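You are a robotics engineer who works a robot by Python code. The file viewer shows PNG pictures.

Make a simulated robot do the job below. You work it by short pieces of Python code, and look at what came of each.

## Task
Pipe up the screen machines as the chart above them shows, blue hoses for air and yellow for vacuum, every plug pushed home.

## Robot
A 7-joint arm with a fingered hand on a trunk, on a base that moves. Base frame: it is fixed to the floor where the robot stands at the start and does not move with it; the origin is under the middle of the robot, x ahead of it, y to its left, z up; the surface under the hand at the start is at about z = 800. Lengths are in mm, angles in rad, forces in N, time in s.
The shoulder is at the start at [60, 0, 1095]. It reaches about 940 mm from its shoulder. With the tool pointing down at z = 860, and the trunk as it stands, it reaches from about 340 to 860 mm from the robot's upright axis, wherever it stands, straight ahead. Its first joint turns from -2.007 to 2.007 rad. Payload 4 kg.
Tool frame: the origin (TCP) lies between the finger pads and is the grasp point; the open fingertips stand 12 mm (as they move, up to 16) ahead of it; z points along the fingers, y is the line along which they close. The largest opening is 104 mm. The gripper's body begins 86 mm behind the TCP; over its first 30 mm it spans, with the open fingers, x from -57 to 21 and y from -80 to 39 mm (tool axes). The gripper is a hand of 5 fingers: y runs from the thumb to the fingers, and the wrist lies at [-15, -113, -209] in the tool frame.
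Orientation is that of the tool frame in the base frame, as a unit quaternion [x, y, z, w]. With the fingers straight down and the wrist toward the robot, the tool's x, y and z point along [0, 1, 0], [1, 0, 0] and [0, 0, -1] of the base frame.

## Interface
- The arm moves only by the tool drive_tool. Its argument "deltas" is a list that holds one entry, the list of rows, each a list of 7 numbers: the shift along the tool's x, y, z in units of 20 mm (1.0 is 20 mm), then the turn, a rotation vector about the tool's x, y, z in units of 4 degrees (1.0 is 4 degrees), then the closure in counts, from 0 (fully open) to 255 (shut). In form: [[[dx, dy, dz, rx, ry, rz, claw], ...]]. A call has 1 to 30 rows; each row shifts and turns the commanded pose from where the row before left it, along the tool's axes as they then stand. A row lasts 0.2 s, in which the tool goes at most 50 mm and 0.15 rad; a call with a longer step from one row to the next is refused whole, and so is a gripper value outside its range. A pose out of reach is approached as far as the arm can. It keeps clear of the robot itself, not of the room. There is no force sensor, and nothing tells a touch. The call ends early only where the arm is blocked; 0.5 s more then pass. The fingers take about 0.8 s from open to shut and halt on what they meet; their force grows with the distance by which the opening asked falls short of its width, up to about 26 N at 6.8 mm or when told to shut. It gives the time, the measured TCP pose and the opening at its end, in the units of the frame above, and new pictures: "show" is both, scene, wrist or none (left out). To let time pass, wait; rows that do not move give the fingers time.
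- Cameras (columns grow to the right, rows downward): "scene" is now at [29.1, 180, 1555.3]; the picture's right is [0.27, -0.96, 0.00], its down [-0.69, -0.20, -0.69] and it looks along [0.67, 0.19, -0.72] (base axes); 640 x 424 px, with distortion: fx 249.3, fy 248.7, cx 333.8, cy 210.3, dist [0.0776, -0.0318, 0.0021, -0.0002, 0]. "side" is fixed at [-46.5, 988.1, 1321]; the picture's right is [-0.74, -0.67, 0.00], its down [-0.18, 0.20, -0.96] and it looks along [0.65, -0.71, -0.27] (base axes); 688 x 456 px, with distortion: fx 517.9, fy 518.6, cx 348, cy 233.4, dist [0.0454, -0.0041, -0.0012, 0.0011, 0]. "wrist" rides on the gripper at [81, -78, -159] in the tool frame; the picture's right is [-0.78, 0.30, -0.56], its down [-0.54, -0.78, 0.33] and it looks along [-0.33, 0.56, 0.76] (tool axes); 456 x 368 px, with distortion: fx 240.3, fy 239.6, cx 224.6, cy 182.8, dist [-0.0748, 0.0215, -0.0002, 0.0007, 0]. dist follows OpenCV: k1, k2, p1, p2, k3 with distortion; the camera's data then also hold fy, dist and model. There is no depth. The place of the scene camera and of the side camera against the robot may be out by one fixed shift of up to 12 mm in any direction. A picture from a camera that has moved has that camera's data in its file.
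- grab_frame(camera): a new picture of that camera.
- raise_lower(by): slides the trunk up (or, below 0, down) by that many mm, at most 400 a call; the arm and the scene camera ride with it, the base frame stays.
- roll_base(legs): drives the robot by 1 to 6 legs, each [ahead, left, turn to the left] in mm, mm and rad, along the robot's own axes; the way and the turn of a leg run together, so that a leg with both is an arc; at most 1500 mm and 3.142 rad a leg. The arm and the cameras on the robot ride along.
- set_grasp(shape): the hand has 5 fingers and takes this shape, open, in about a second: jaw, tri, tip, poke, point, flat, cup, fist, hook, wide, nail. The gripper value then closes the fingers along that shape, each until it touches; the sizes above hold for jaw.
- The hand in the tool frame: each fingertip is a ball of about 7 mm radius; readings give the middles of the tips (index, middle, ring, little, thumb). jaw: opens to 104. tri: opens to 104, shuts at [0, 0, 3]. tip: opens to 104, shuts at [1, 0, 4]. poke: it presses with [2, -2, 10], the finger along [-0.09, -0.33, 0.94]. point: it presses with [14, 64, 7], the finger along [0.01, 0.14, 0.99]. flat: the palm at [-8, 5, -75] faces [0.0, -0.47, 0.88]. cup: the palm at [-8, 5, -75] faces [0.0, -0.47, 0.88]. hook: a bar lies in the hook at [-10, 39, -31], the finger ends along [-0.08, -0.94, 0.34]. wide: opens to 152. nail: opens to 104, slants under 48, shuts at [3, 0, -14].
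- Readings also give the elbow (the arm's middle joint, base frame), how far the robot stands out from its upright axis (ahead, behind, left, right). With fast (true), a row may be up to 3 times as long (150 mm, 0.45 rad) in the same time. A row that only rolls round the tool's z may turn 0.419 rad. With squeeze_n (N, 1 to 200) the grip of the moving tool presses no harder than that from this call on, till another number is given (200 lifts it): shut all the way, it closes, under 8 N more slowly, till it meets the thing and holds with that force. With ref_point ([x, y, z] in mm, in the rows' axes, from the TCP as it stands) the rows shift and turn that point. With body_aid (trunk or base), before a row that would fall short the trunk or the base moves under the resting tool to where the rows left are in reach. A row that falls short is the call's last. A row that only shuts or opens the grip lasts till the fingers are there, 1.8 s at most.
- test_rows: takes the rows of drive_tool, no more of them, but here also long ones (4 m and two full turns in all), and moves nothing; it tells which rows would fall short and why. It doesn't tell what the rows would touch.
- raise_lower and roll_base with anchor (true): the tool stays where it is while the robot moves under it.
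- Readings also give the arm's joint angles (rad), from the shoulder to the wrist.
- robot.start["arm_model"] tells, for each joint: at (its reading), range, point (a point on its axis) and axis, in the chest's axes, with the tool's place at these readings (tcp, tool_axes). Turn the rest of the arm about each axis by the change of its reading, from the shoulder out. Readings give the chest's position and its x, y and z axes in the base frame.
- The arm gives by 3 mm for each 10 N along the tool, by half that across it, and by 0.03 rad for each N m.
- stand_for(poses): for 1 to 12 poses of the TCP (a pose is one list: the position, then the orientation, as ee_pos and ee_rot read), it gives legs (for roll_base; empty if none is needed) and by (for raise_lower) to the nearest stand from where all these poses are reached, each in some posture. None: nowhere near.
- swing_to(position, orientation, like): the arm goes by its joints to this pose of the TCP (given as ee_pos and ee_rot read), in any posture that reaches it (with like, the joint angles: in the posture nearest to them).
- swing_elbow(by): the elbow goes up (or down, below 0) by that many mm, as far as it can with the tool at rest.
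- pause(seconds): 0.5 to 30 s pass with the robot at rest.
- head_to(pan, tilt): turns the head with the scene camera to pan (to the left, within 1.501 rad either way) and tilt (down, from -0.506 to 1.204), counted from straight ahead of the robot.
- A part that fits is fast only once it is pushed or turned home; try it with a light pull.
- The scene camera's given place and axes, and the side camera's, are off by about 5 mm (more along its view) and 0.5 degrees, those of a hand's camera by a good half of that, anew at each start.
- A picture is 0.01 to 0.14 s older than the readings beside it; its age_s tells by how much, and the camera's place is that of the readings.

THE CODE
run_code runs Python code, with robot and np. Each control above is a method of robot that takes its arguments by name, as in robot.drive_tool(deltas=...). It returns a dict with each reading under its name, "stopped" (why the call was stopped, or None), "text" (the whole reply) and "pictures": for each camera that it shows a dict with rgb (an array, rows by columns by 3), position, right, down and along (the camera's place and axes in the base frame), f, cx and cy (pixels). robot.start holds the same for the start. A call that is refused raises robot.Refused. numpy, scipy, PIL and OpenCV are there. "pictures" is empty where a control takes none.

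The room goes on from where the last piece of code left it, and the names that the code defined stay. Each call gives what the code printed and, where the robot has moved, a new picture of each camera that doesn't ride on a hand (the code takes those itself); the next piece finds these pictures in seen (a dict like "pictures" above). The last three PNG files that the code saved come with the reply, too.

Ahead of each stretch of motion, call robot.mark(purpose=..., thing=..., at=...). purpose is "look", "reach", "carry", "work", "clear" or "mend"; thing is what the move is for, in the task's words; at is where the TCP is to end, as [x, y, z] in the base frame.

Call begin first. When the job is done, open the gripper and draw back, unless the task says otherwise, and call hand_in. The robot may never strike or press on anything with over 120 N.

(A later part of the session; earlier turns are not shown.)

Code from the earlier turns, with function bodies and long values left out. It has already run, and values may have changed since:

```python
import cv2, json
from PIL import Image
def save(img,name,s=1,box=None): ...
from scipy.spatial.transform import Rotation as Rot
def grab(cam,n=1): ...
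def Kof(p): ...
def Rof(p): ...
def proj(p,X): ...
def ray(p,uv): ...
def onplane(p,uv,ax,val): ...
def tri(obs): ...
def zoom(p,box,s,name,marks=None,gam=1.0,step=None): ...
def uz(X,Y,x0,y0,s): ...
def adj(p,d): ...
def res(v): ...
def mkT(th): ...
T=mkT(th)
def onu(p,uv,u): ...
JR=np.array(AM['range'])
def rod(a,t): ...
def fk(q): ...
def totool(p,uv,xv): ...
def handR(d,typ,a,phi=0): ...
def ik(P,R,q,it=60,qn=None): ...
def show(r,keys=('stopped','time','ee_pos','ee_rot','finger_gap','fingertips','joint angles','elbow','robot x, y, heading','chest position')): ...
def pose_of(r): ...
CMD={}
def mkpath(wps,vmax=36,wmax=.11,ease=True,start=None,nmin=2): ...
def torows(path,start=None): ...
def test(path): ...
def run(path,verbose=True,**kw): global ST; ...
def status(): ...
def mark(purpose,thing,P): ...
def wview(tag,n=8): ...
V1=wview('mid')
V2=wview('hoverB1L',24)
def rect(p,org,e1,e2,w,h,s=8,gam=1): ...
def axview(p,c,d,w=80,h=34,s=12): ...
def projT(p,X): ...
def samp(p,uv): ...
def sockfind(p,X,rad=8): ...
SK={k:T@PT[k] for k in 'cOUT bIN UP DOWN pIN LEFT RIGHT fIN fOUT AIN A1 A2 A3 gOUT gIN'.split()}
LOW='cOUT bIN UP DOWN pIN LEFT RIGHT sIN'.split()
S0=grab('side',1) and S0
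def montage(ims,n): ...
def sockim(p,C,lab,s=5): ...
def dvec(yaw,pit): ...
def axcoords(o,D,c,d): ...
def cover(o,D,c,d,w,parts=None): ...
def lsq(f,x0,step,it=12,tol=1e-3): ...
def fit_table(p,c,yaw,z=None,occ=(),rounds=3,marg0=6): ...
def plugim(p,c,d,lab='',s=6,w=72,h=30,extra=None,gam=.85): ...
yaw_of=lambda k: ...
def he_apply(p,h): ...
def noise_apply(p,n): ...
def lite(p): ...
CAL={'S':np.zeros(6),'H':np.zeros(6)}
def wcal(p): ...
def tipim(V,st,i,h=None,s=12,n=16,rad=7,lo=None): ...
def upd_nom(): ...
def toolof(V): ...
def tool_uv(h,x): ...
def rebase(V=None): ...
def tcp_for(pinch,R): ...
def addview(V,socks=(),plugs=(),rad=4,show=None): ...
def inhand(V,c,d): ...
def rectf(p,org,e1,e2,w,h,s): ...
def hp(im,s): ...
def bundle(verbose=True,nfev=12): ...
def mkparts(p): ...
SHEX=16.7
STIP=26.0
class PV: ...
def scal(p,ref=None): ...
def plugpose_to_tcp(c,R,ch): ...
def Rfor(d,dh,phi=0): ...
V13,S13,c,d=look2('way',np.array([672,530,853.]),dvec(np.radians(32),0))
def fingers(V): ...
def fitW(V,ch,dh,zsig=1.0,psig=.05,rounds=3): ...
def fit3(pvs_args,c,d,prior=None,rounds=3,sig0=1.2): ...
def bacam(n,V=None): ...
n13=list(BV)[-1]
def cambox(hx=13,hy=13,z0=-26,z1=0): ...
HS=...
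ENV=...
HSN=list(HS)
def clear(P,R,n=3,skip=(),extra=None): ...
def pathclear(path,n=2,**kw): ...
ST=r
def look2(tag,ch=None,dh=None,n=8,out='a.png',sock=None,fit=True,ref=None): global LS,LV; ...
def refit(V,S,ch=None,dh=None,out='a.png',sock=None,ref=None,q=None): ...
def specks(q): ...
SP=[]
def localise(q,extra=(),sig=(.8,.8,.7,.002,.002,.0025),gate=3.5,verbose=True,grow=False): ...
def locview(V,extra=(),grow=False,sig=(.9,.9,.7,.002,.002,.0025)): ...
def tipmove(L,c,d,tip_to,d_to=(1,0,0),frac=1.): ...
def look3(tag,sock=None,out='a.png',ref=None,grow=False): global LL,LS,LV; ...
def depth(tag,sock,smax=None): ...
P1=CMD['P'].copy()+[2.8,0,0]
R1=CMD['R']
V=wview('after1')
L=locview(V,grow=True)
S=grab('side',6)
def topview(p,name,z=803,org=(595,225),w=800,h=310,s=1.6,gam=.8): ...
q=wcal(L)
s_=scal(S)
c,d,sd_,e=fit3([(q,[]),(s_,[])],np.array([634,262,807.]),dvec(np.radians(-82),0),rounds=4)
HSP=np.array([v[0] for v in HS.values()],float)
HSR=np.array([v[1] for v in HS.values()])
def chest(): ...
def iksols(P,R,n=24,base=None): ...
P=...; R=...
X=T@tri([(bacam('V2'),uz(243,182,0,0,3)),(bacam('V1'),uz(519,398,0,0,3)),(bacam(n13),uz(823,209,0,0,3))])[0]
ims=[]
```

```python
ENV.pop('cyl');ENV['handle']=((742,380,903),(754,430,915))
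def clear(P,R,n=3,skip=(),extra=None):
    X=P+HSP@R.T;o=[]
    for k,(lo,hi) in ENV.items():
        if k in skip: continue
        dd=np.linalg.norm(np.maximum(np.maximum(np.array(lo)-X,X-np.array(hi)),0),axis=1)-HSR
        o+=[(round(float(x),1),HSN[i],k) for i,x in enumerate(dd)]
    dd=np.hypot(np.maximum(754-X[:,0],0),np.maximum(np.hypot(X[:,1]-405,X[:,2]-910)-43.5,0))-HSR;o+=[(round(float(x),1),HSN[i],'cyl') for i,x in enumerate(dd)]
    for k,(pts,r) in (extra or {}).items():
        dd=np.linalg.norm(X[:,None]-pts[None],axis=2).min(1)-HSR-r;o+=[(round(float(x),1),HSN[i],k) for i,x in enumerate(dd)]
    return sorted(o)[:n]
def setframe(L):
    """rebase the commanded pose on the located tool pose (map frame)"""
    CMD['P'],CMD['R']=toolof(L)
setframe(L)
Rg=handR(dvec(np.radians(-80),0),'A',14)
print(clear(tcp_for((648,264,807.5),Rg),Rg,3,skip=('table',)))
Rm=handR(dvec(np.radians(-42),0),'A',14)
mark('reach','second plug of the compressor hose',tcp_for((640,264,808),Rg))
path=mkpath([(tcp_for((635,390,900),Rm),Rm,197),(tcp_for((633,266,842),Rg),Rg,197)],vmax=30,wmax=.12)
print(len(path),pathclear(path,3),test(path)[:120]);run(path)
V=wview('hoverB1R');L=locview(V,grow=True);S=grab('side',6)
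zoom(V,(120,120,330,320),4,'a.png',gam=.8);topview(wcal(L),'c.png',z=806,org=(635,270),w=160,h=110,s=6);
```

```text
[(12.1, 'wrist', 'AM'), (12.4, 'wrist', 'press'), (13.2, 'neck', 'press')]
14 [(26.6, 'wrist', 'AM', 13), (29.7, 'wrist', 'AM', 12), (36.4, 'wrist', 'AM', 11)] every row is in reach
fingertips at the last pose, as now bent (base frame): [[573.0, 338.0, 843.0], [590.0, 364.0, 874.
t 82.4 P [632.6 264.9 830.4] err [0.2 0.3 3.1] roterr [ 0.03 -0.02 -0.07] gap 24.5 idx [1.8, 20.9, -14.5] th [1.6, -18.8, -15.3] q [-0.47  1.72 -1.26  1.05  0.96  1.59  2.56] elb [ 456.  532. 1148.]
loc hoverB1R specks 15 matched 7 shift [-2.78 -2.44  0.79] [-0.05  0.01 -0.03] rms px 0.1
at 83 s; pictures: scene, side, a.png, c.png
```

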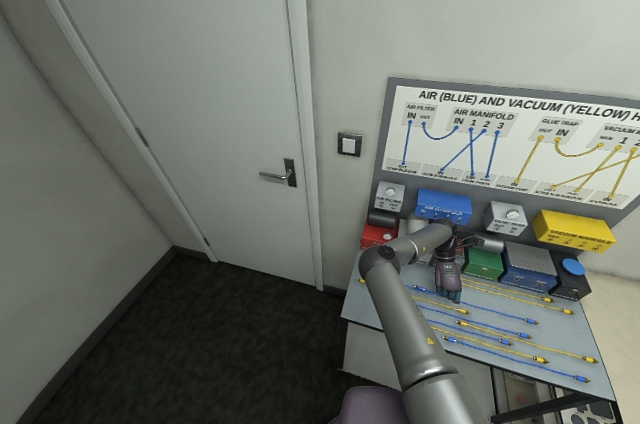

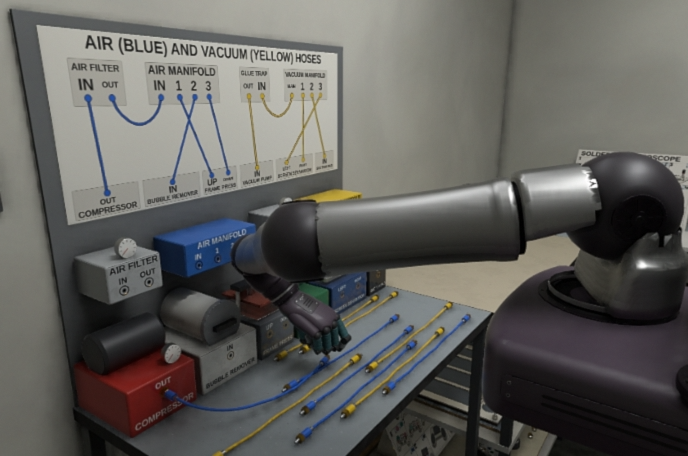

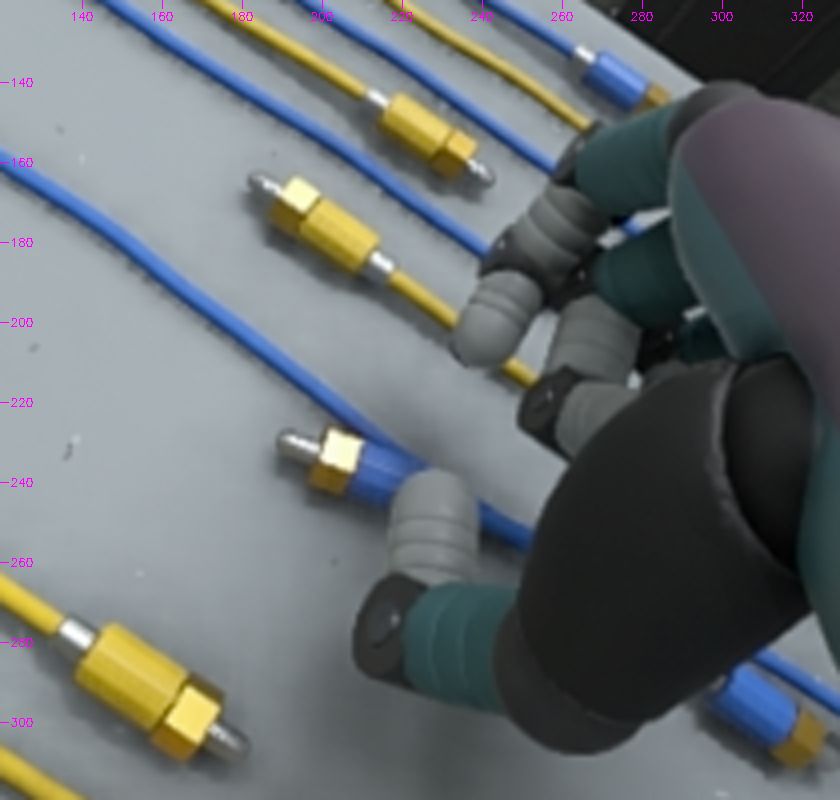

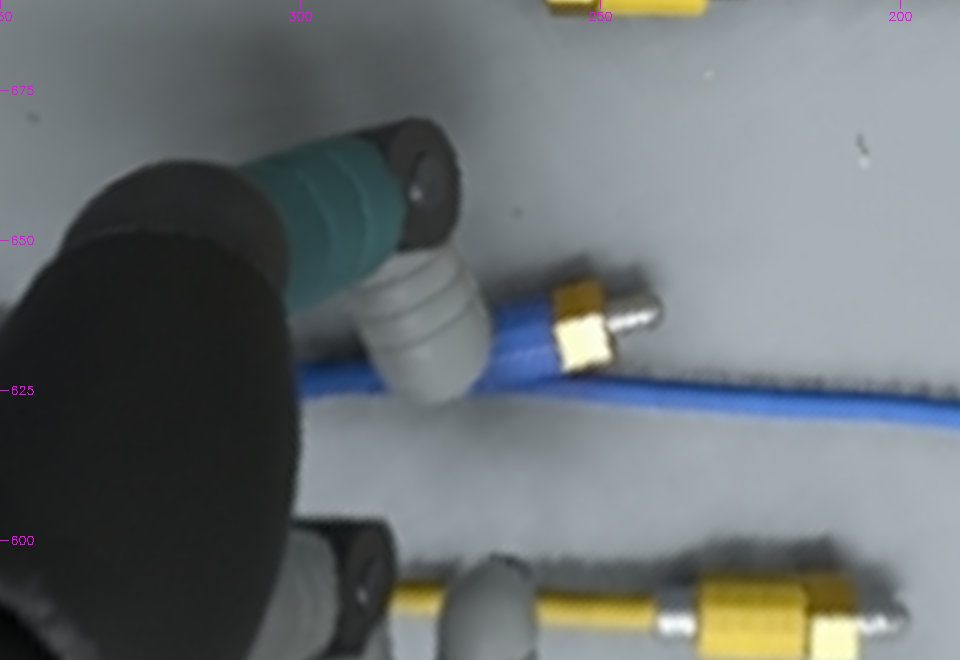

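```python
q=wcal(L);ZP=CAL['g'][5]
c1,yw,e=fit_table(q,(632.5,266,ZP),np.radians(-78),z=ZP,occ=fingers(L)+[((622,230,802),(624,300,802),4)],rounds=2,marg0=3.5);print(c1,np.degrees(yw),e)
Image.fromarray(plugim(q,c1,dvec(yw,0))).save('b.png')
setframe(L);print(CMD['P'])
yw=np.radians(-77);d0=dvec(yw,0);nn=np.array([-d0[1],d0[0],0])   # toward the panel
Rg=handR(d0,'A',14)
base=np.r_[c1[:2],0]-d0*.5
p1=tcp_for(base+nn*2.5+[0,0,814],Rg);p2=tcp_for(base+nn*16.5+[0,0,813.5],Rg);p3=tcp_for(base+nn*17+[0,0,806.8],Rg)
path=mkpath([(p1,Rg,205)],vmax=12)+[(p1+(p2-p1)*t,Rg,205) for t in(.33,.67,1)]+[((p2+p3)/2,Rg,205),(p3,Rg,205)]
print(pathclear(path,2,skip=('table',)))
run(path)
V=wview('preB1R');L=locview(V,sig=(2,2,.9,.002,.002,.0025));S=grab('side',4)
P,R=toolof(L);ft=np.array(ST['fingertips'])[[0,4]];print('tips',P+ft@R.T)
zoom(V,(165,160,295,290),5,'a.png',gam=.8,marks=projT(wcal(L),P+ft@R.T))
```

```text
[633.06250445 265.43371673 805.84128338] -78.86047131698787 6.000753685817172
[630.78502132 262.91759164 829.58481226]
[(10.7, 'wrist', 'cyl', 9), (13.6, 'wrist', 'cyl', 8)]
t 85.2 P [648.9 271.9 792.7] err [-0.2  3.6  0.6] roterr [-0.28  0.11  0.14] gap 21.3 idx [3.2, 18.0, -14.5] th [1.1, -18.1, -15.8] q [-0.42  1.8  -1.26  0.9   0.98  1.58  2.61] elb [ 458.  517. 1123.]
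loc preB1R specks 12 matched 9 shift [-3.02 -3.18 -1.15] [-0.    0.   -0.02] rms px 0.12
tips [[631.20907405 264.83239834 807.4941386 ]
 [665.85071305 275.2619813  808.19460045]]
at 85 s; pictures: scene, side, b.png, a.png
```

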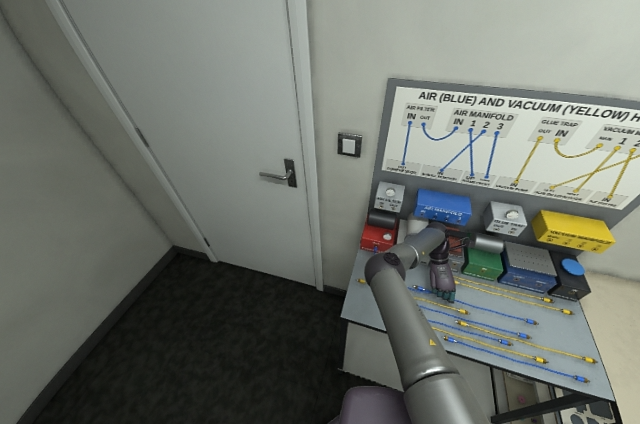

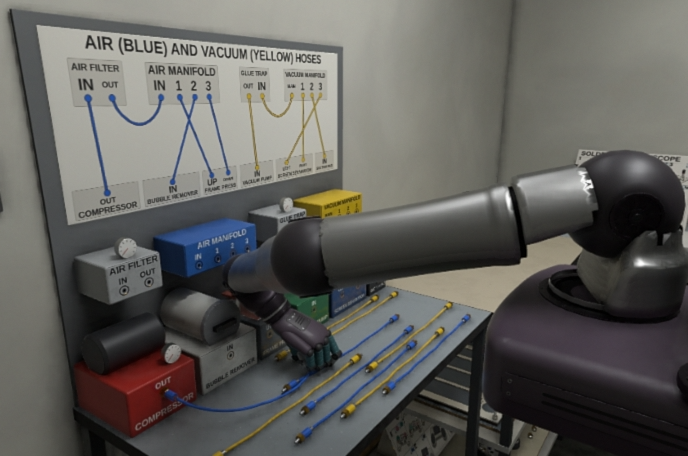

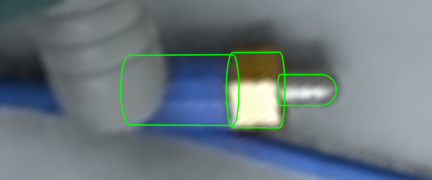

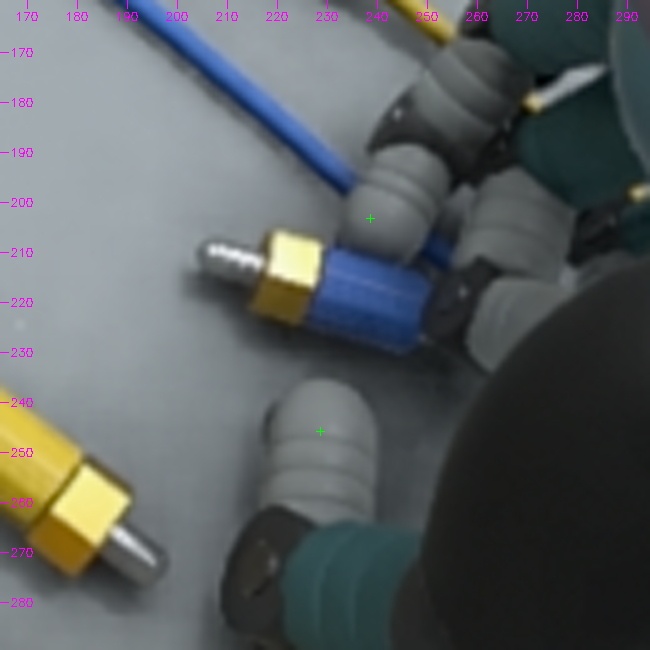

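```python
c1,yw1,e=fit_table(wcal(L),(643,268,ZP),np.radians(-68),z=ZP,occ=fingers(L),rounds=2,marg0=3.5);print(c1,np.degrees(yw1),e)
d0=dvec(np.radians(-71),0);nn=np.array([-d0[1],d0[0],0]);Rg=handR(d0,'A',14)
p=tcp_for(np.r_[c1[:2],806.6]+nn*5.0-d0*.5,Rg);print(p,CMD['P'],clear(p,Rg,2,skip=('table',)))
run([((p+CMD['P'])/2,Rot.from_matrix(np.array([Rg,CMD['R']])).mean().as_matrix(),205),(p,Rg,205),(p,Rg,255)],squeeze_n=5)
mark('carry','blue hose to air filter IN',SK['fIN']-[20,0,8])
run([(p+[0,0,z]-nn*z*.25,Rg,255) for z in (5,13,21,29)])
CH=np.array([2.5,-2.5,-9.7]);DH=np.array([.97,0,.24]);DH/=np.linalg.norm(DH)
V=wview('liftB1R');L=locview(V,sig=(2,2,.9,.002,.002,.0025));c,d,sd_,e=fitW(L,CH,DH);print(inhand(L,c,d),e)
a=cv2.resize((255*(V['rgbf'][160:280,165:285]/255)**.75).astype(np.uint8),(480,480),interpolation=cv2.INTER_CUBIC)
Image.fromarray(np.vstack([a,plugim(wcal(L),c,d,s=6,w=80,h=32)])).save('a.png')
```

```text
[643.12098559 270.63843883 805.84128338] -69.74231279265453 6.403088315236608
[647.35274168 271.24905139 791.87726204] [649.02734571 268.29805798 792.07726204] [(8.6, 'wrist', 'cyl'), (18.7, 'cam', 'press')]
t 87.6 P [648.8 272.4 793.2] err [1.5 1.2 1.3] roterr [-0.16 -0.22  0.27] gap 11.0 idx [2.7, 11.4, -14.8] th [3.4, -12.3, -15.5] q [-0.48  1.8  -1.26  0.96  0.97  1.51  2.52] elb [ 450.  534. 1125.]
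t 89.0 P [641.4 271.  821.7] err [0.9 2.1 0.8] roterr [-0.23 -0.32  0.12] gap 9.5 idx [3.4, 10.9, -14.1] th [3.4, -12.3, -15.5] q [-0.51  1.75 -1.26  1.06  0.95  1.51  2.46] elb [ 450.  544. 1145.]
loc liftB1R specks 17 matched 0 shift [0. 0. 0.] [0. 0. 0.] rms px None
(array([-2.48562253,  2.36285429, -9.58555276]), array([ 0.96683453, -0.07695181,  0.24353523])) [10.1]
at 89 s; pictures: scene, side, a.png
```

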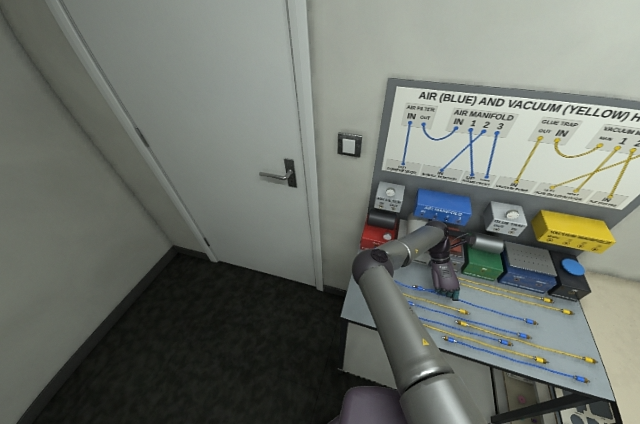

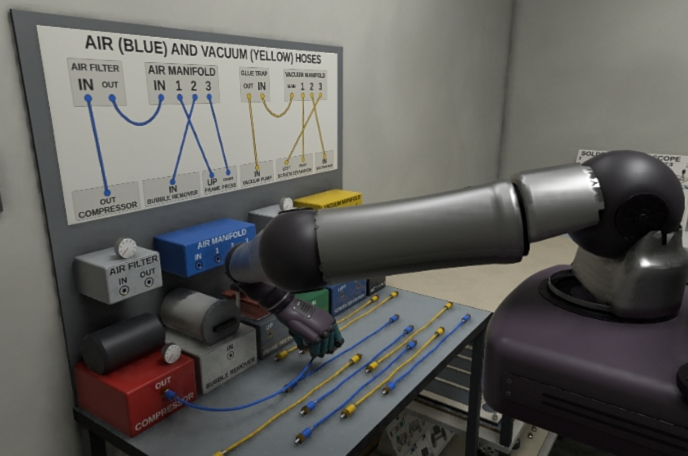

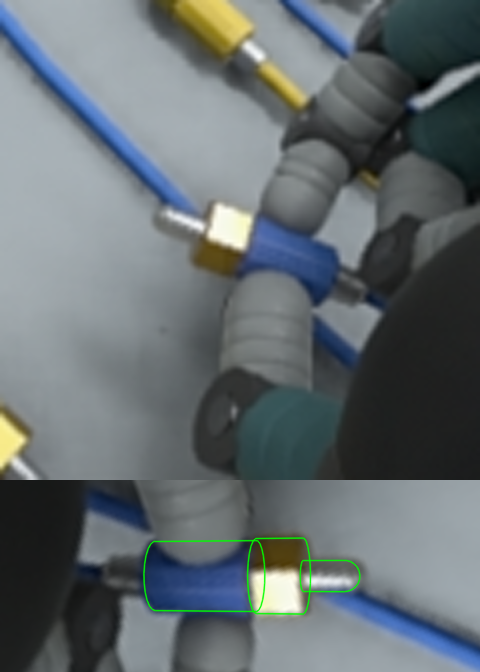

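```python
def vote(q):
    sp=specks(q);M=np.array([s[0] for s in SP]);sg=np.array([s[1] for s in SP]);D=[]
    for uv,X,s,c_ in sp:
        d=(M-X)[(sg==s)];D+=list(d[np.linalg.norm(d,axis=1)<9])
    if len(D)<2: return np.zeros(3)
    D=np.array(D);sc=np.exp(-np.linalg.norm(D[:,None]-D[None],axis=2)**2/1.5).sum(1)-.01*np.linalg.norm(D,axis=1)**2
    i=np.argmax(sc)
    return D[np.linalg.norm(D-D[i],axis=1)<1.3].mean(0) if sc[i]>1.2 else np.zeros(3)
LAST=[np.array([-1.,-2.5,0])]
def locview(V,extra=(),grow=False,sig=(1.2,1.2,.8,.002,.002,.0025),verbose=True):
    o=LAST[0].copy();Vo=adj(V,np.r_[T.T@o,0,0,0]);o=o+vote(wcal(Vo));Vo=adj(V,np.r_[T.T@o,0,0,0])
    qq,n=localise(wcal(Vo),extra,sig,gate=2.2,grow=grow,verbose=verbose);L=noise_apply(Vo,n)
    off=toolof(L)[0]-toolof(V)[0];LAST[0]=off*[1,1,.3]
    if verbose: print('   offset',np.round(off,2))
    return L
def fitW(V,ch,dh,ysig=.6,psig=.05,rounds=3,zsig=4):
    q=wcal(V);P,R=toolof(V);ft=np.array(V['st']['fingertips'])[[0,4]];ym=ft[:,1].mean()+.1;z0=ch[2];dz0=dh[2]
    pr=lambda c,d:[((R.T@(c-P))[1]-ym)/ysig,((R.T@(c-P))[2]-z0)/zsig,((R.T@d)[2]-dz0)/psig]
    return fit3([(q,fingers(V))],P+R@ch,R@dh,prior=pr,rounds=rounds)
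L=locview(V);c,d,sd_,e=fitW(L,np.array([0,0,-13.]),DH);print(inhand(L,c,d),e)
CH,DH=inhand(L,c,d);LB=L
CAPS=[('thTip','thIP',7.5),('thIP','thMCP',10),('thMCP','thCMC',15),('iTip','iDIP',6.8),('iDIP','iPIP',8),('iPIP','iMCP',9),('mPIP','mDIP',8),('rPIP','rDIP',8),('lPIP','lDIP',8),('palmE','palmE2',13),('palm','flange',26),('flange','wrist',35),('palm','palmE',15)]
def vismargin(P,R,X,o):
    v=o-X;v/=np.linalg.norm(v);m=99
    for a,b,r in CAPS:
        A,B=np.array(HS[a][0]),np.array(HS[b][0]);pts=P+(A+np.linspace(0,1,10)[:,None]*(B-A))@R.T-X
        t=np.maximum(pts@v,0);m=min(m,(np.linalg.norm(pts-t[:,None]*v,axis=1)-r).min())
    return m
OS=T@scal(S0)['position'];ch0=np.array([2.5,-4,-11.5]);dh0=np.array([.975,0,.222])
phis=[-30,-20,-10,0,10,20,30,45,60,75,90];print(phis)
for k in ['fIN','AIN','A3','gOUT','MAIN','V3','bIN','DOWN','pIN','RIGHT']:
    o=[]
    for phi in phis:
        R=Rfor((1,0,0),dh0,phi);c_=SK[k]-[STIP+10,0,0];o.append(round(vismargin(c_-R@ch0,R,c_+[22,0,0],OS)))
    print(k,o)
```

```text
loc liftB1R specks 17 matched 14 shift [-0.29 -0.02 -0.8 ] [-0.02 -0.    0.07] rms px 0.15
   offset [-1.39 -3.16 -0.8 ]
(array([  0.26552425,  -0.53708126, -14.67993408]), array([ 0.96947933, -0.0759863 ,  0.23310065])) [10.3]
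[-30, -20, -10, 0, 10, 20, 30, 45, 60, 75, 90]
fIN [4, 2, 1, -1, -4, -7, -5, -1, 2, 4, 6]
AIN [4, 3, 0, -2, -6, -5, -2, 2, 5, 7, 9]
A3 [4, 3, 0, -3, -7, -4, 0, 4, 7, 9, 11]
gOUT [-1, -1, -3, -4, -6, -2, 2, 6, 8, 10, 12]
MAIN [-6, -5, -6, -7, -6, 0, 4, 8, 10, 11, 13]
V3 [-9, -8, -9, -8, -5, 1, 6, 9, 11, 12, 14]
bIN [-3, -1, 0, 0, -2, -5, -5, 1, 5, 7, 9]
DOWN [-13, -3, -3, -5, -6, -7, -3, 4, 7, 9, 11]
pIN [-15, -7, -5, -7, -8, -7, -1, 5, 8, 10, 12]
RIGHT [-12, -10, -9, -9, -8, -5, 1, 8, 10, 12, 13]
at 89 s; pictures: none, as the robot has not moved
```

```python
def wp(c,yaw,phi,pit=0,g=255):
    R=Rfor(dvec(np.radians(yaw),np.radians(pit)),DH,phi);return (np.array(c,float)-R@CH,R,g)
setframe(LB)
path=mkpath([wp((640,290,860),-65,3),wp((655,360,905),-48,18),wp((695,465,970),-24,42),wp(SK['fIN']-[STIP+45,0,0],0,65)],vmax=24,wmax=.1)
print(len(path),pathclear(path,3),test(path)[:120]);run(path,squeeze_n=14)
def refit(V,S,ch=None,dh=None,out='a.png',sock=None,ref=None,q=None,psig=.1):
    ch=CH if ch is None else ch;dh=DH if dh is None else dh
    q=q or wcal(V);s_=scal(S,ref);P,R=toolof(V);ft=np.array(V['st']['fingertips'])[[0,4]]
    cw,dw,sd_,e=fitW(V,ch,dh)
    ym=ft[:,1].mean()+.1;dz0=dh[2];pr=lambda c,d:[((R.T@(c-P))[1]-ym)/.8,((R.T@d)[2]-dz0)/psig]
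    c,d,sd_,e=fit3([(q,fingers(V)),(s_,fingers(V))],cw,dw,prior=pr,sig0=1.0,rounds=4)
    for nm,(c_,d_) in (('wrist',(cw,dw)),('both',(c,d))):
        a,b=inhand(V,c_,d_)
        print(nm,'inhand',np.round(a,1),np.round(b,3),'tip',np.round(c_+d_*STIP-(SK[sock] if sock else 0),1),'yaw,pit',np.round(np.degrees([np.arctan2(d_[1],d_[0]),np.arcsin(d_[2])]),1))
    print('sd',np.round(sd_,2),e,'tips apart',round(np.linalg.norm(ft[0]-ft[1]),1),'mid',np.round(ft.mean(0),1))
    uv=projT(s_,c+d*10)[0].astype(int);x0,y0=max(uv[0]-25,0),min(max(uv[1]-20,0),456-40)
    a=cv2.resize((255*(V['rgbf'][172:268,165:285]/255)**.75).astype(np.uint8),(480,384),interpolation=cv2.INTER_CUBIC)
    b=cv2.resize((255*(S['rgbf'][y0:y0+40,x0:x0+50]/255)**.7).astype(np.uint8),(480,384),interpolation=cv2.INTER_CUBIC)
    ex=None
    if sock:
        an=np.linspace(0,2*np.pi,30);ring=np.c_[0*an,np.cos(an),np.sin(an)];ex=[SK[sock]+8.2*ring,SK[sock]+2.9*ring]
    o=np.hstack([plugim(q,c,d,s=6,w=80,h=32,extra=ex,gam=.7),plugim(s_,c,d,s=6,w=80,h=32,extra=ex,gam=.7)])
    Image.fromarray(np.vstack([np.hstack([a,b]),o])).save(out)
    return c,d
LAST[0]=np.array([1.5,0,0])
c,d=look3('far_fIN','fIN')
an=np.linspace(0,2*np.pi,12);ring=np.c_[0*an,np.cos(an),np.sin(an)]
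zoom(LV,(60,60,330,330),3,'b.png',gam=.8,marks=projT(wcal(LL),np.array([SK['fIN'],SK['fOUT']])))
```

```text
19 [(32.9, 'iTip', 'table', 0), (43.6, 'wrist', 'AM', 1), (48.5, 'thIP', 'handle', 6)] every row is in reach
fingertips at the last pose, as now bent (base frame): [[654.0, 646.0, 1006.0], [638.0, 614.0, 103
t 93.3 P [ 730.9  576.8 1010.9] err [-1.4  3.2  2.1] roterr [-0.01 -0.02  0.21] gap 7.5 idx [3.4, 9.3, -14.5] th [3.7, -11.0, -16.3] q [-0.68  1.13 -0.97  1.42  1.51  1.25  1.15] elb [ 393.  573. 1356.]
loc far_fIN specks 24 matched 18 shift [ 0.13 -0.14  0.2 ] [ 0.01 -0.01 -0.03] rms px 0.19
   offset [ 1.55 -0.96  0.2 ]
wrist inhand [ -0.2  -0.6 -13.4] [ 0.97  -0.06   0.235] tip [-43.7   3.8   0.8] yaw,pit [-0.2 -0.9]
both inhand [ -0.8  -0.5 -13.2] [ 0.951 -0.021  0.31 ] tip [-44.4   5.4  -1.1] yaw,pit [ 3.  -4.7]
sd [0.06 0.13 0.14 0.01 0.01] [3.0, 3.1] tips apart 20.4 mid [  3.6  -0.8 -15.4]
at 93 s; pictures: scene, side, a.png, b.png
```

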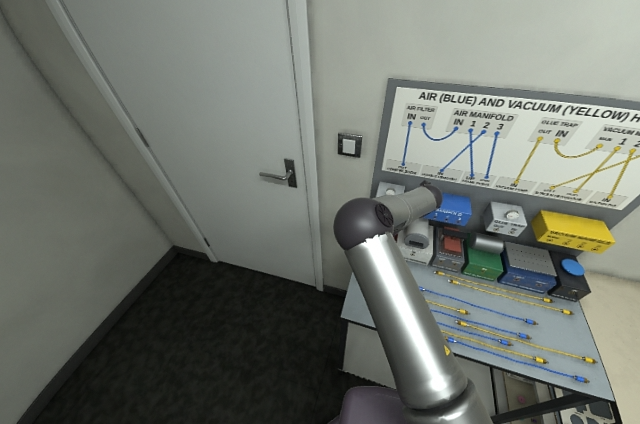

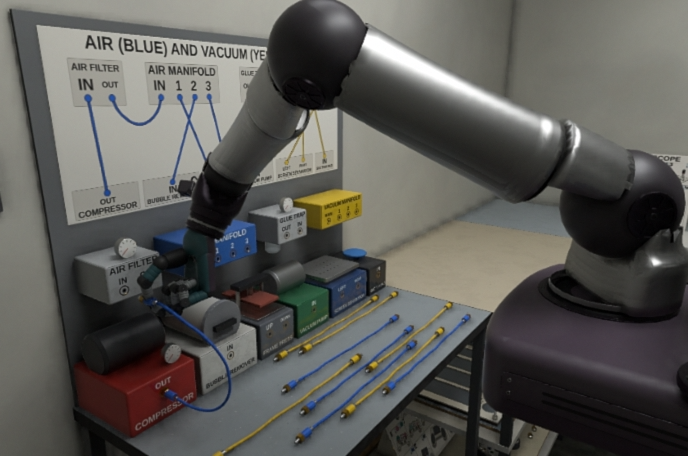

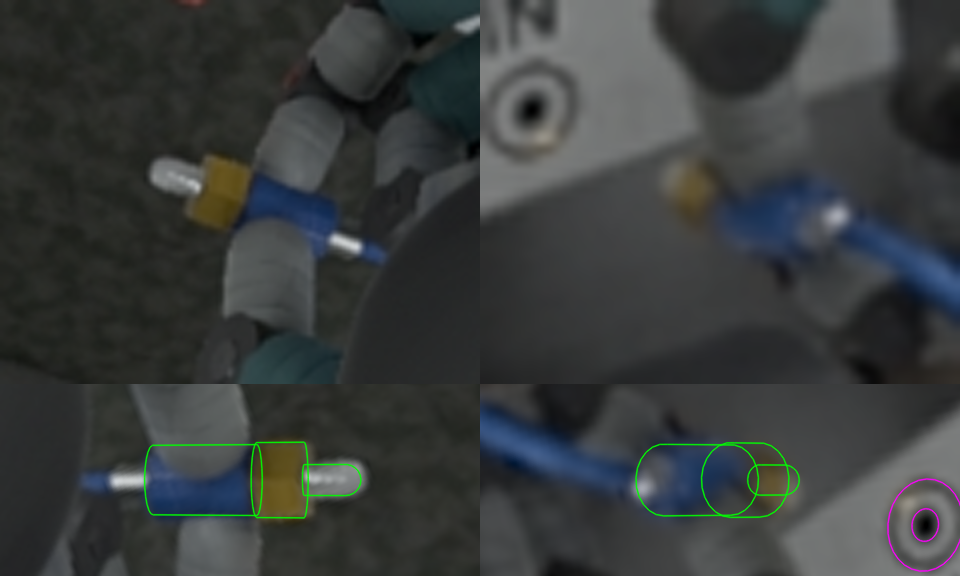

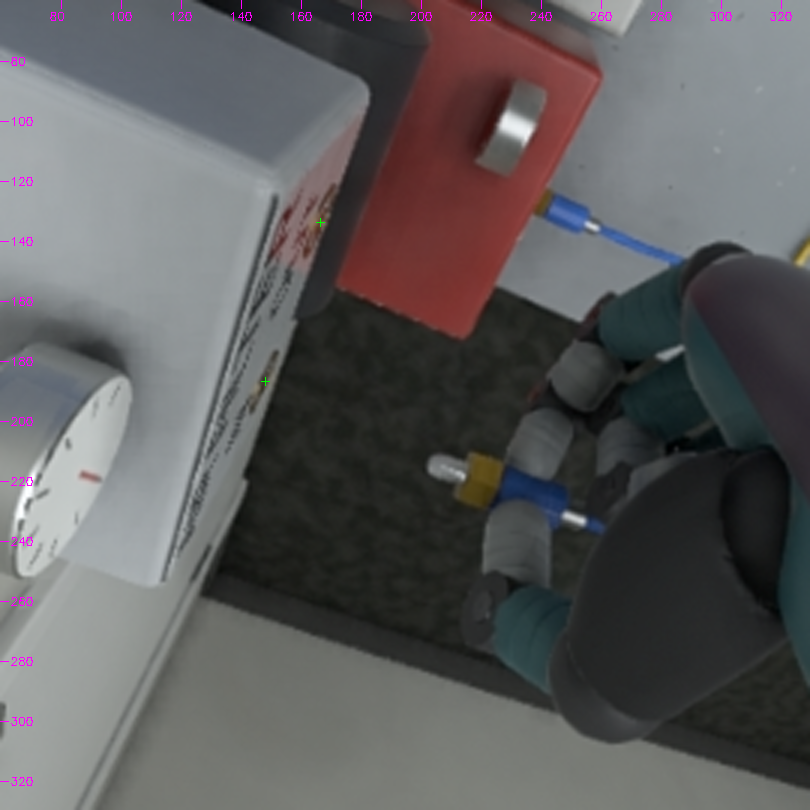

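```python
def sockobs(L,ks,rad=9,sg=.25,show=None):
    q=wcal(L);ex=[];ims=[]
    for k in ks:
        uv,C,sc_=sockfind(q,SK[k],rad);ex.append((SK[k],uv,sg));ims.append(sockim(q,C,k));print(k,'px resid',np.round(uv-projT(q,SK[k])[0],2),round(sc_,2))
    if show: Image.fromarray(np.hstack(ims)).save(show)
    return ex
ex=sockobs(LL,['fIN','fOUT'],show='b.png')
LL=locview(LV,ex)
c,d=refit(LL,LS,sock='fIN')
CH,DH=inhand(LL,c,d)
mark('work','blue plug into air filter IN',SK['fIN']-[17,-12,6])
P1,R1=tipmove(LL,c,d,SK['fIN']-[5,0,0])
path=mkpath([(P1-[12,0,0],R1,255),(P1,R1,255)],vmax=12);print(pathclear(path));run(path)
c,d=look3('near_fIN','fIN')
```

```text
fIN px resid [-0.69  0.27] 0.73
fOUT px resid [ 2.07 -6.21] 0.72
loc far_fIN specks 24 matched 18 shift [ 0.11  0.82 -0.33] [-0.22  0.02  0.02] rms px 0.87
   offset [ 1.55  0.   -0.27]
wrist inhand [ -0.2  -0.6 -13.3] [ 0.97  -0.06   0.235] tip [-43.7   4.9   0.3] yaw,pit [-0.2 -0.9]
both inhand [ -0.2  -0.8 -13.8] [ 0.964 -0.046  0.26 ] tip [-43.8   5.    0.1] yaw,pit [ 0.9 -2.2]
sd [0.07 0.13 0.14 0.01 0.01] [3.0, 4.0] tips apart 20.4 mid [  3.6  -0.8 -15.4]
[(18.0, 'thIP', 'filter', 5), (21.3, 'thIP', 'filter', 4)]
t 95.0 P [ 770.7  571.8 1007.9] err [-0.8  2.8  0.1] roterr [-0.05  0.24  0.12] gap 7.5 idx [3.4, 9.3, -14.5] th [3.7, -11.0, -16.3] q [-0.62  1.18 -0.96  1.29  1.53  1.23  1.2 ] elb [ 410.  563. 1336.]
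loc near_fIN specks 21 matched 19 shift [ 0.66 -0.02  0.86] [-0.02  0.02 -0.02] rms px 0.16
   offset [ 1.65 -0.29  0.78]
wrist inhand [ -0.3  -0.7 -13.6] [ 0.964 -0.047  0.26 ] tip [-5.3 -0.8 -1.8] yaw,pit [ 0.  -0.1]
both inhand [ -0.5  -0.7 -13.7] [ 0.956 -0.026  0.293] tip [-5.5 -0.3 -2.7] yaw,pit [ 1.3 -2. ]
sd [0.09 0.17 0.18 0.01 0.01] [4.9, 2.7] tips apart 20.4 mid [  3.6  -0.8 -15.4]
at 95 s; pictures: scene, side, b.png, a.png
```

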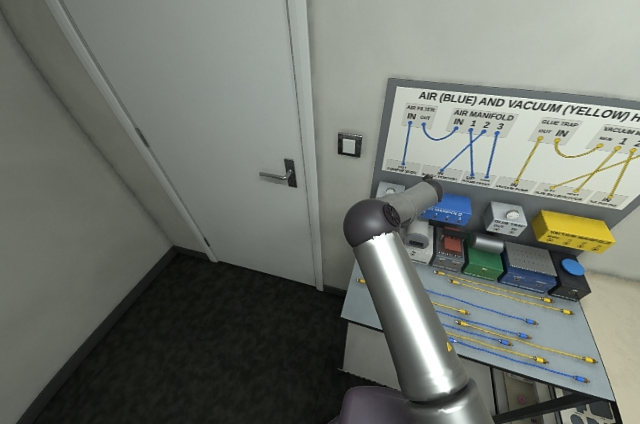

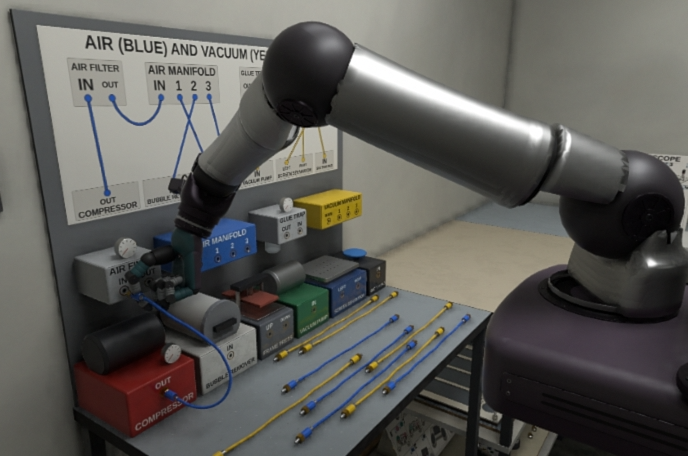

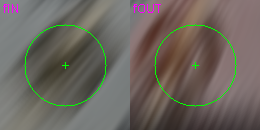

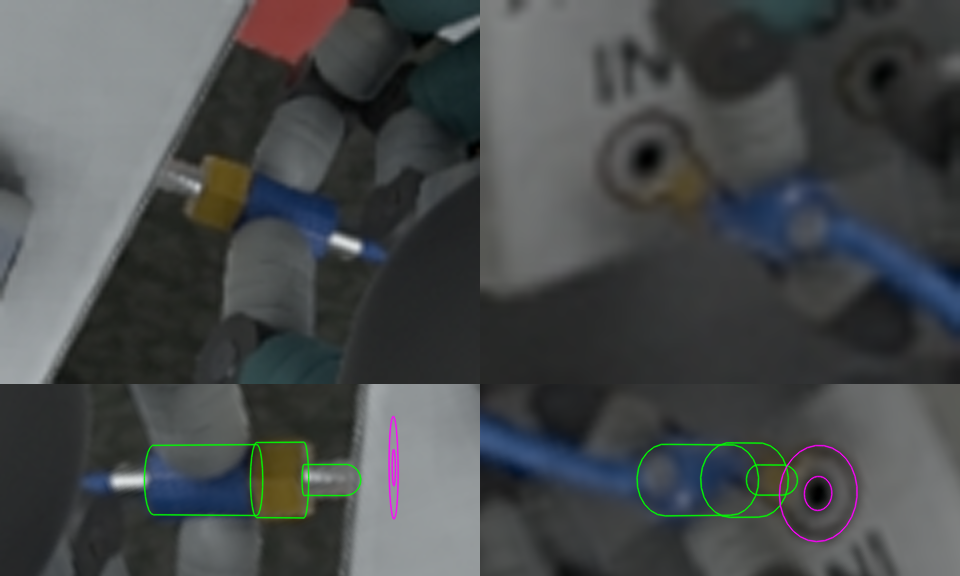

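```python
CH,DH=inhand(LL,c,d)
def push(sock,L,c,d,over=4.8,frac=.8,sq=20):
    P1,R1=tipmove(L,c,d,SK[sock]-[2.5,0,0],frac=frac)
    n=int(round((11.8+over)/2.8))
    path=[(P1-[1,0,0],R1,255),(P1,R1,255)]+[(P1+[t,0,0],R1,255) for t in np.linspace(0,11.8+over,n+1)[1:]]
    print(pathclear(path));run(path,squeeze_n=sq)
push('fIN',LL,c,d)
c,d=look3('in_fIN','fIN')
```

```text
[(-0.6, 'thIP', 'filter', 7), (2.2, 'thIP', 'filter', 6)]
t 96.8 P [ 786.7  572.  1010.1] err [-4.8  2.4  0.3] roterr [-0.08  0.39  0.22] gap 6.0 idx [2.9, 9.8, -14.0] th [2.1, -10.1, -15.7] q [-0.6   1.21 -0.97  1.23  1.55  1.22  1.23] elb [ 416.  559. 1330.]
loc in_fIN specks 17 matched 15 shift [-0.03 -0.24 -0.28] [-0.02 -0.03 -0.13] rms px 0.14
   offset [ 2.49 -1.   -0.04]
wrist inhand [ -2.6   0.  -14.3] [0.955 0.051 0.293] tip [ 8.6 -0.8 -1.3] yaw,pit [-1.5 -4.7]
both inhand [ -3.    0.5 -13.7] [0.953 0.069 0.295] tip [ 8.3 -0.5 -2.4] yaw,pit [-1.8 -5.7]
sd [0.11 0.18 0.21 0.01 0.02] [3.5, 2.9] tips apart 20.0 mid [  2.5  -0.1 -14.8]
at 97 s; pictures: scene, side, a.png
```

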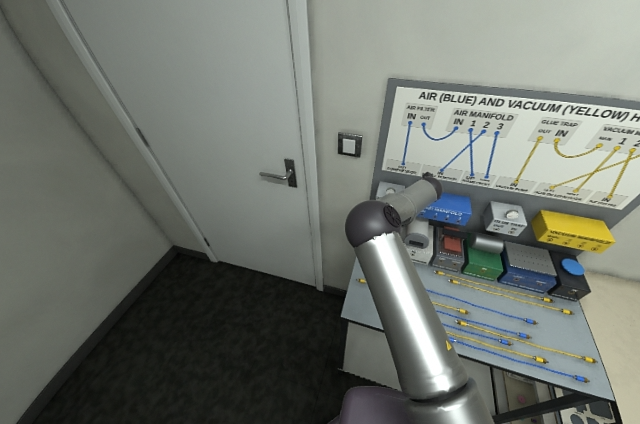

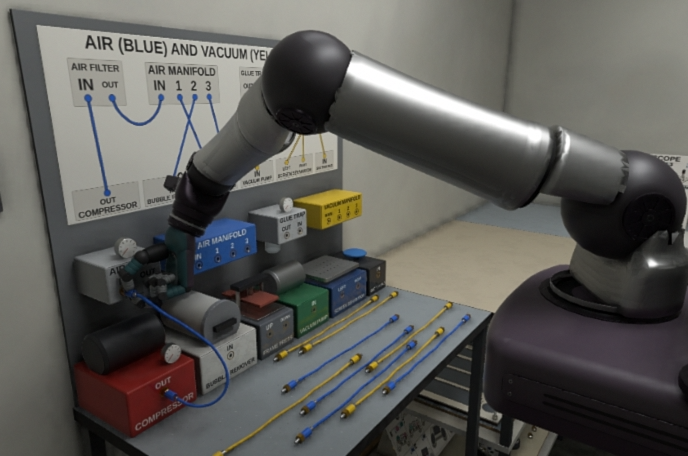

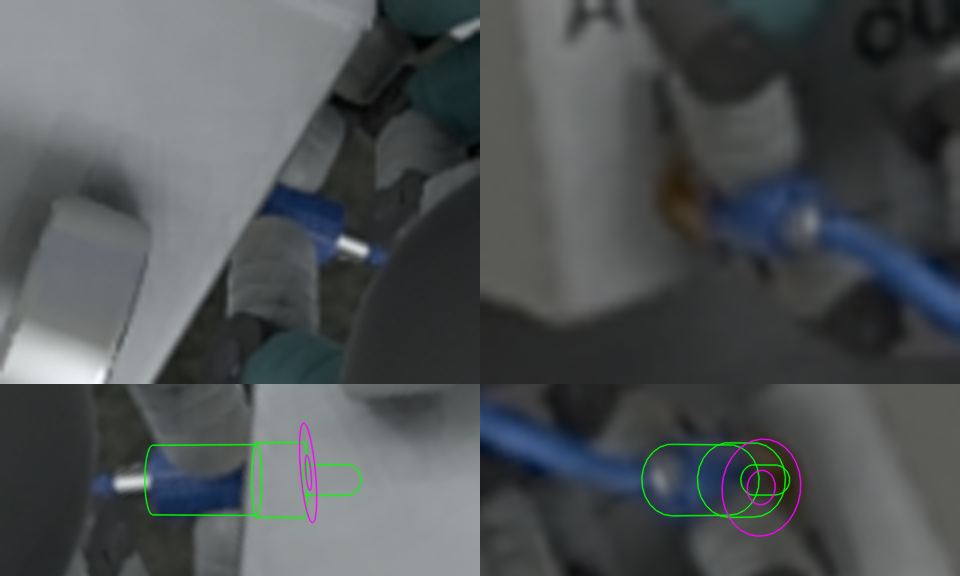

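```python
def edgeocc(L,sock):
    """occluder for what the box hides from the wrist camera"""
    o=T@wcal(L)['position'];s=SK[sock];top=882 if sock in LOW else 1059
    t=(top-s[2]-6)/max(o[2]-top,1);ue=s[0]-max(o[0]-s[0],0)*t-1.5
    return [((ue+9,s[1]-16,s[2]),(ue+9,s[1]+16,s[2]),9.),((ue+22,s[1]-16,s[2]),(ue+22,s[1]+16,s[2]),10.),((ue+9,s[1],s[2]-16),(ue+9,s[1],s[2]+16),9.)]
def seat(V,sock,L=None):
    """axial place of a plug that is in its socket: 0 = nut on the face"""
    L=L or locview(V,verbose=False);q=wcal(L);s=SK[sock];best=None
    pr=lambda c,d:[(c[1]-s[1])/1.5,(c[2]-s[2])/1.0,d[1]/.06,d[2]/.04]
    c,d,sd_,e=fit3([(q,fingers(L)+edgeocc(L,sock))],s-[SHEX+.5,0,0],np.array([1.,0,0]),prior=pr,rounds=3,sig0=1.0)
    return round(c[0]-s[0]+SHEX,2),L,c,d
def pulltest(sock,back=7.5,dz=(0,0,0)):
    a,La,ca,da=seat(LV,sock)
    P1=CMD['P']+dz;R1=CMD['R']
    run([(P1-[t,0,0],R1,255) for t in(back*.35,back*.7,back)])
    V=wview('pull',6);b,Lb,cb,db=seat(V,sock)
    print('seat pressed',a,'pulled',b,'tool moved',np.round(toolof(Lb)[0]-toolof(La)[0],2),'inhand x',round(inhand(La,ca,da)[0][0],2),round(inhand(Lb,cb,db)[0][0],2))
    Image.fromarray(np.hstack([plugim(wcal(La),ca,da,s=6,w=80,h=36,gam=.65),plugim(wcal(Lb),cb,db,s=6,w=80,h=36,gam=.65)])).save('a.png')
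    return a,b
pulltest('fIN',7.5,np.array([0,0,-.8]))
```

```text
t 97.8 P [ 786.   572.2 1010.2] err [2.  2.5 1.2] roterr [-0.13  0.15  0.19] gap 5.7 idx [2.9, 9.8, -14.0] th [3.3, -9.2, -15.4] q [-0.61  1.2  -0.97  1.26  1.55  1.21  1.21] elb [ 411.  561. 1332.]
seat pressed -0.2 pulled -0.01 tool moved [-1.88 -0.12 -0.86] inhand x -2.42 -0.26
at 98 s; pictures: scene, side, a.png
```

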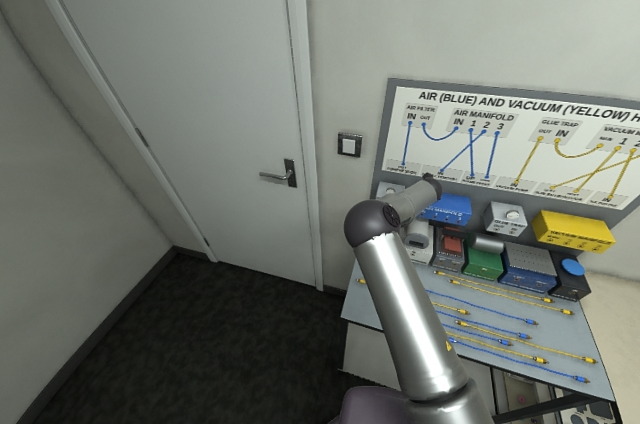

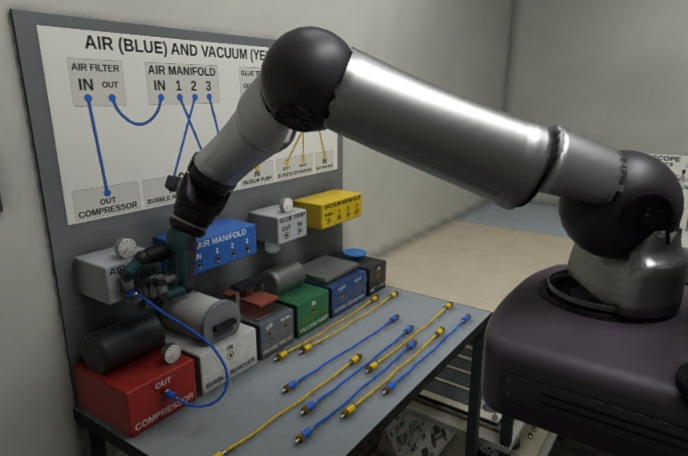

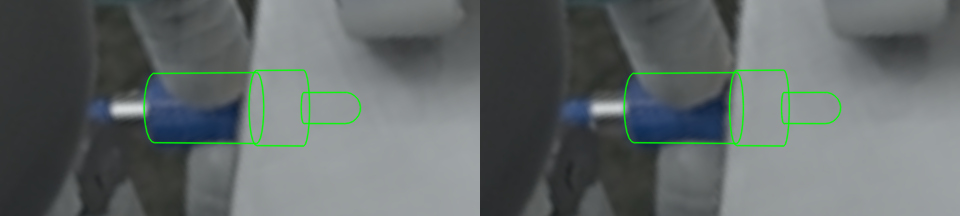

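```python
def release(sock,neutral=2.8,g=200,off=24,back=18):
    P1=CMD['P']+[neutral,0,0];R1=CMD['R'];up=-R1[:,2].copy();up[0]=0;up/=np.linalg.norm(up)
    run([(P1,R1,255),(P1,R1,g)],verbose=False)
    return [(P1+up*off*.55+[-3,0,0],R1,g),(P1+up*off+[-back,0,4],R1,g)]
mark('clear','blue plug in air filter IN',(700,470,1050))
w=release('fIN')
R_=handR(dvec(np.radians(25),0),'A',14,35)
path=mkpath(w+[(tcp_for((705,470,1050),R_),R_,200)],vmax=24);print(pathclear(path));run(path)
V=wview('after2');L=locview(V,grow=True);S=grab('side',6);C=grab('scene',4)
zoom(V,(0,0,456,368),2,'a.png',gam=.8,step=50);zoom(S,(100,260,300,430),4,'b.png',gam=.8)
```

```text
[(5.0, 'thIP', 'filter', 0), (12.4, 'thIP', 'filter', 1)]
t 102.1 P [ 703.3  479.2 1037.9] err [0.5 1.6 0.4] roterr [0.35 0.17 0.23] gap 22.5 idx [2.5, 19.2, -14.0] th [2.6, -19.2, -14.7] q [-0.81  1.1  -1.22  1.51  1.21  1.15  0.69] elb [ 360.  600. 1362.]
loc after2 specks 4 matched 4 shift [0.45 0.3  0.39] [-0.01 -0.   -0.13] rms px 0.26
   offset [ 1.76 -0.5   0.43]
at 102 s; pictures: scene, side, a.png, b.png
```

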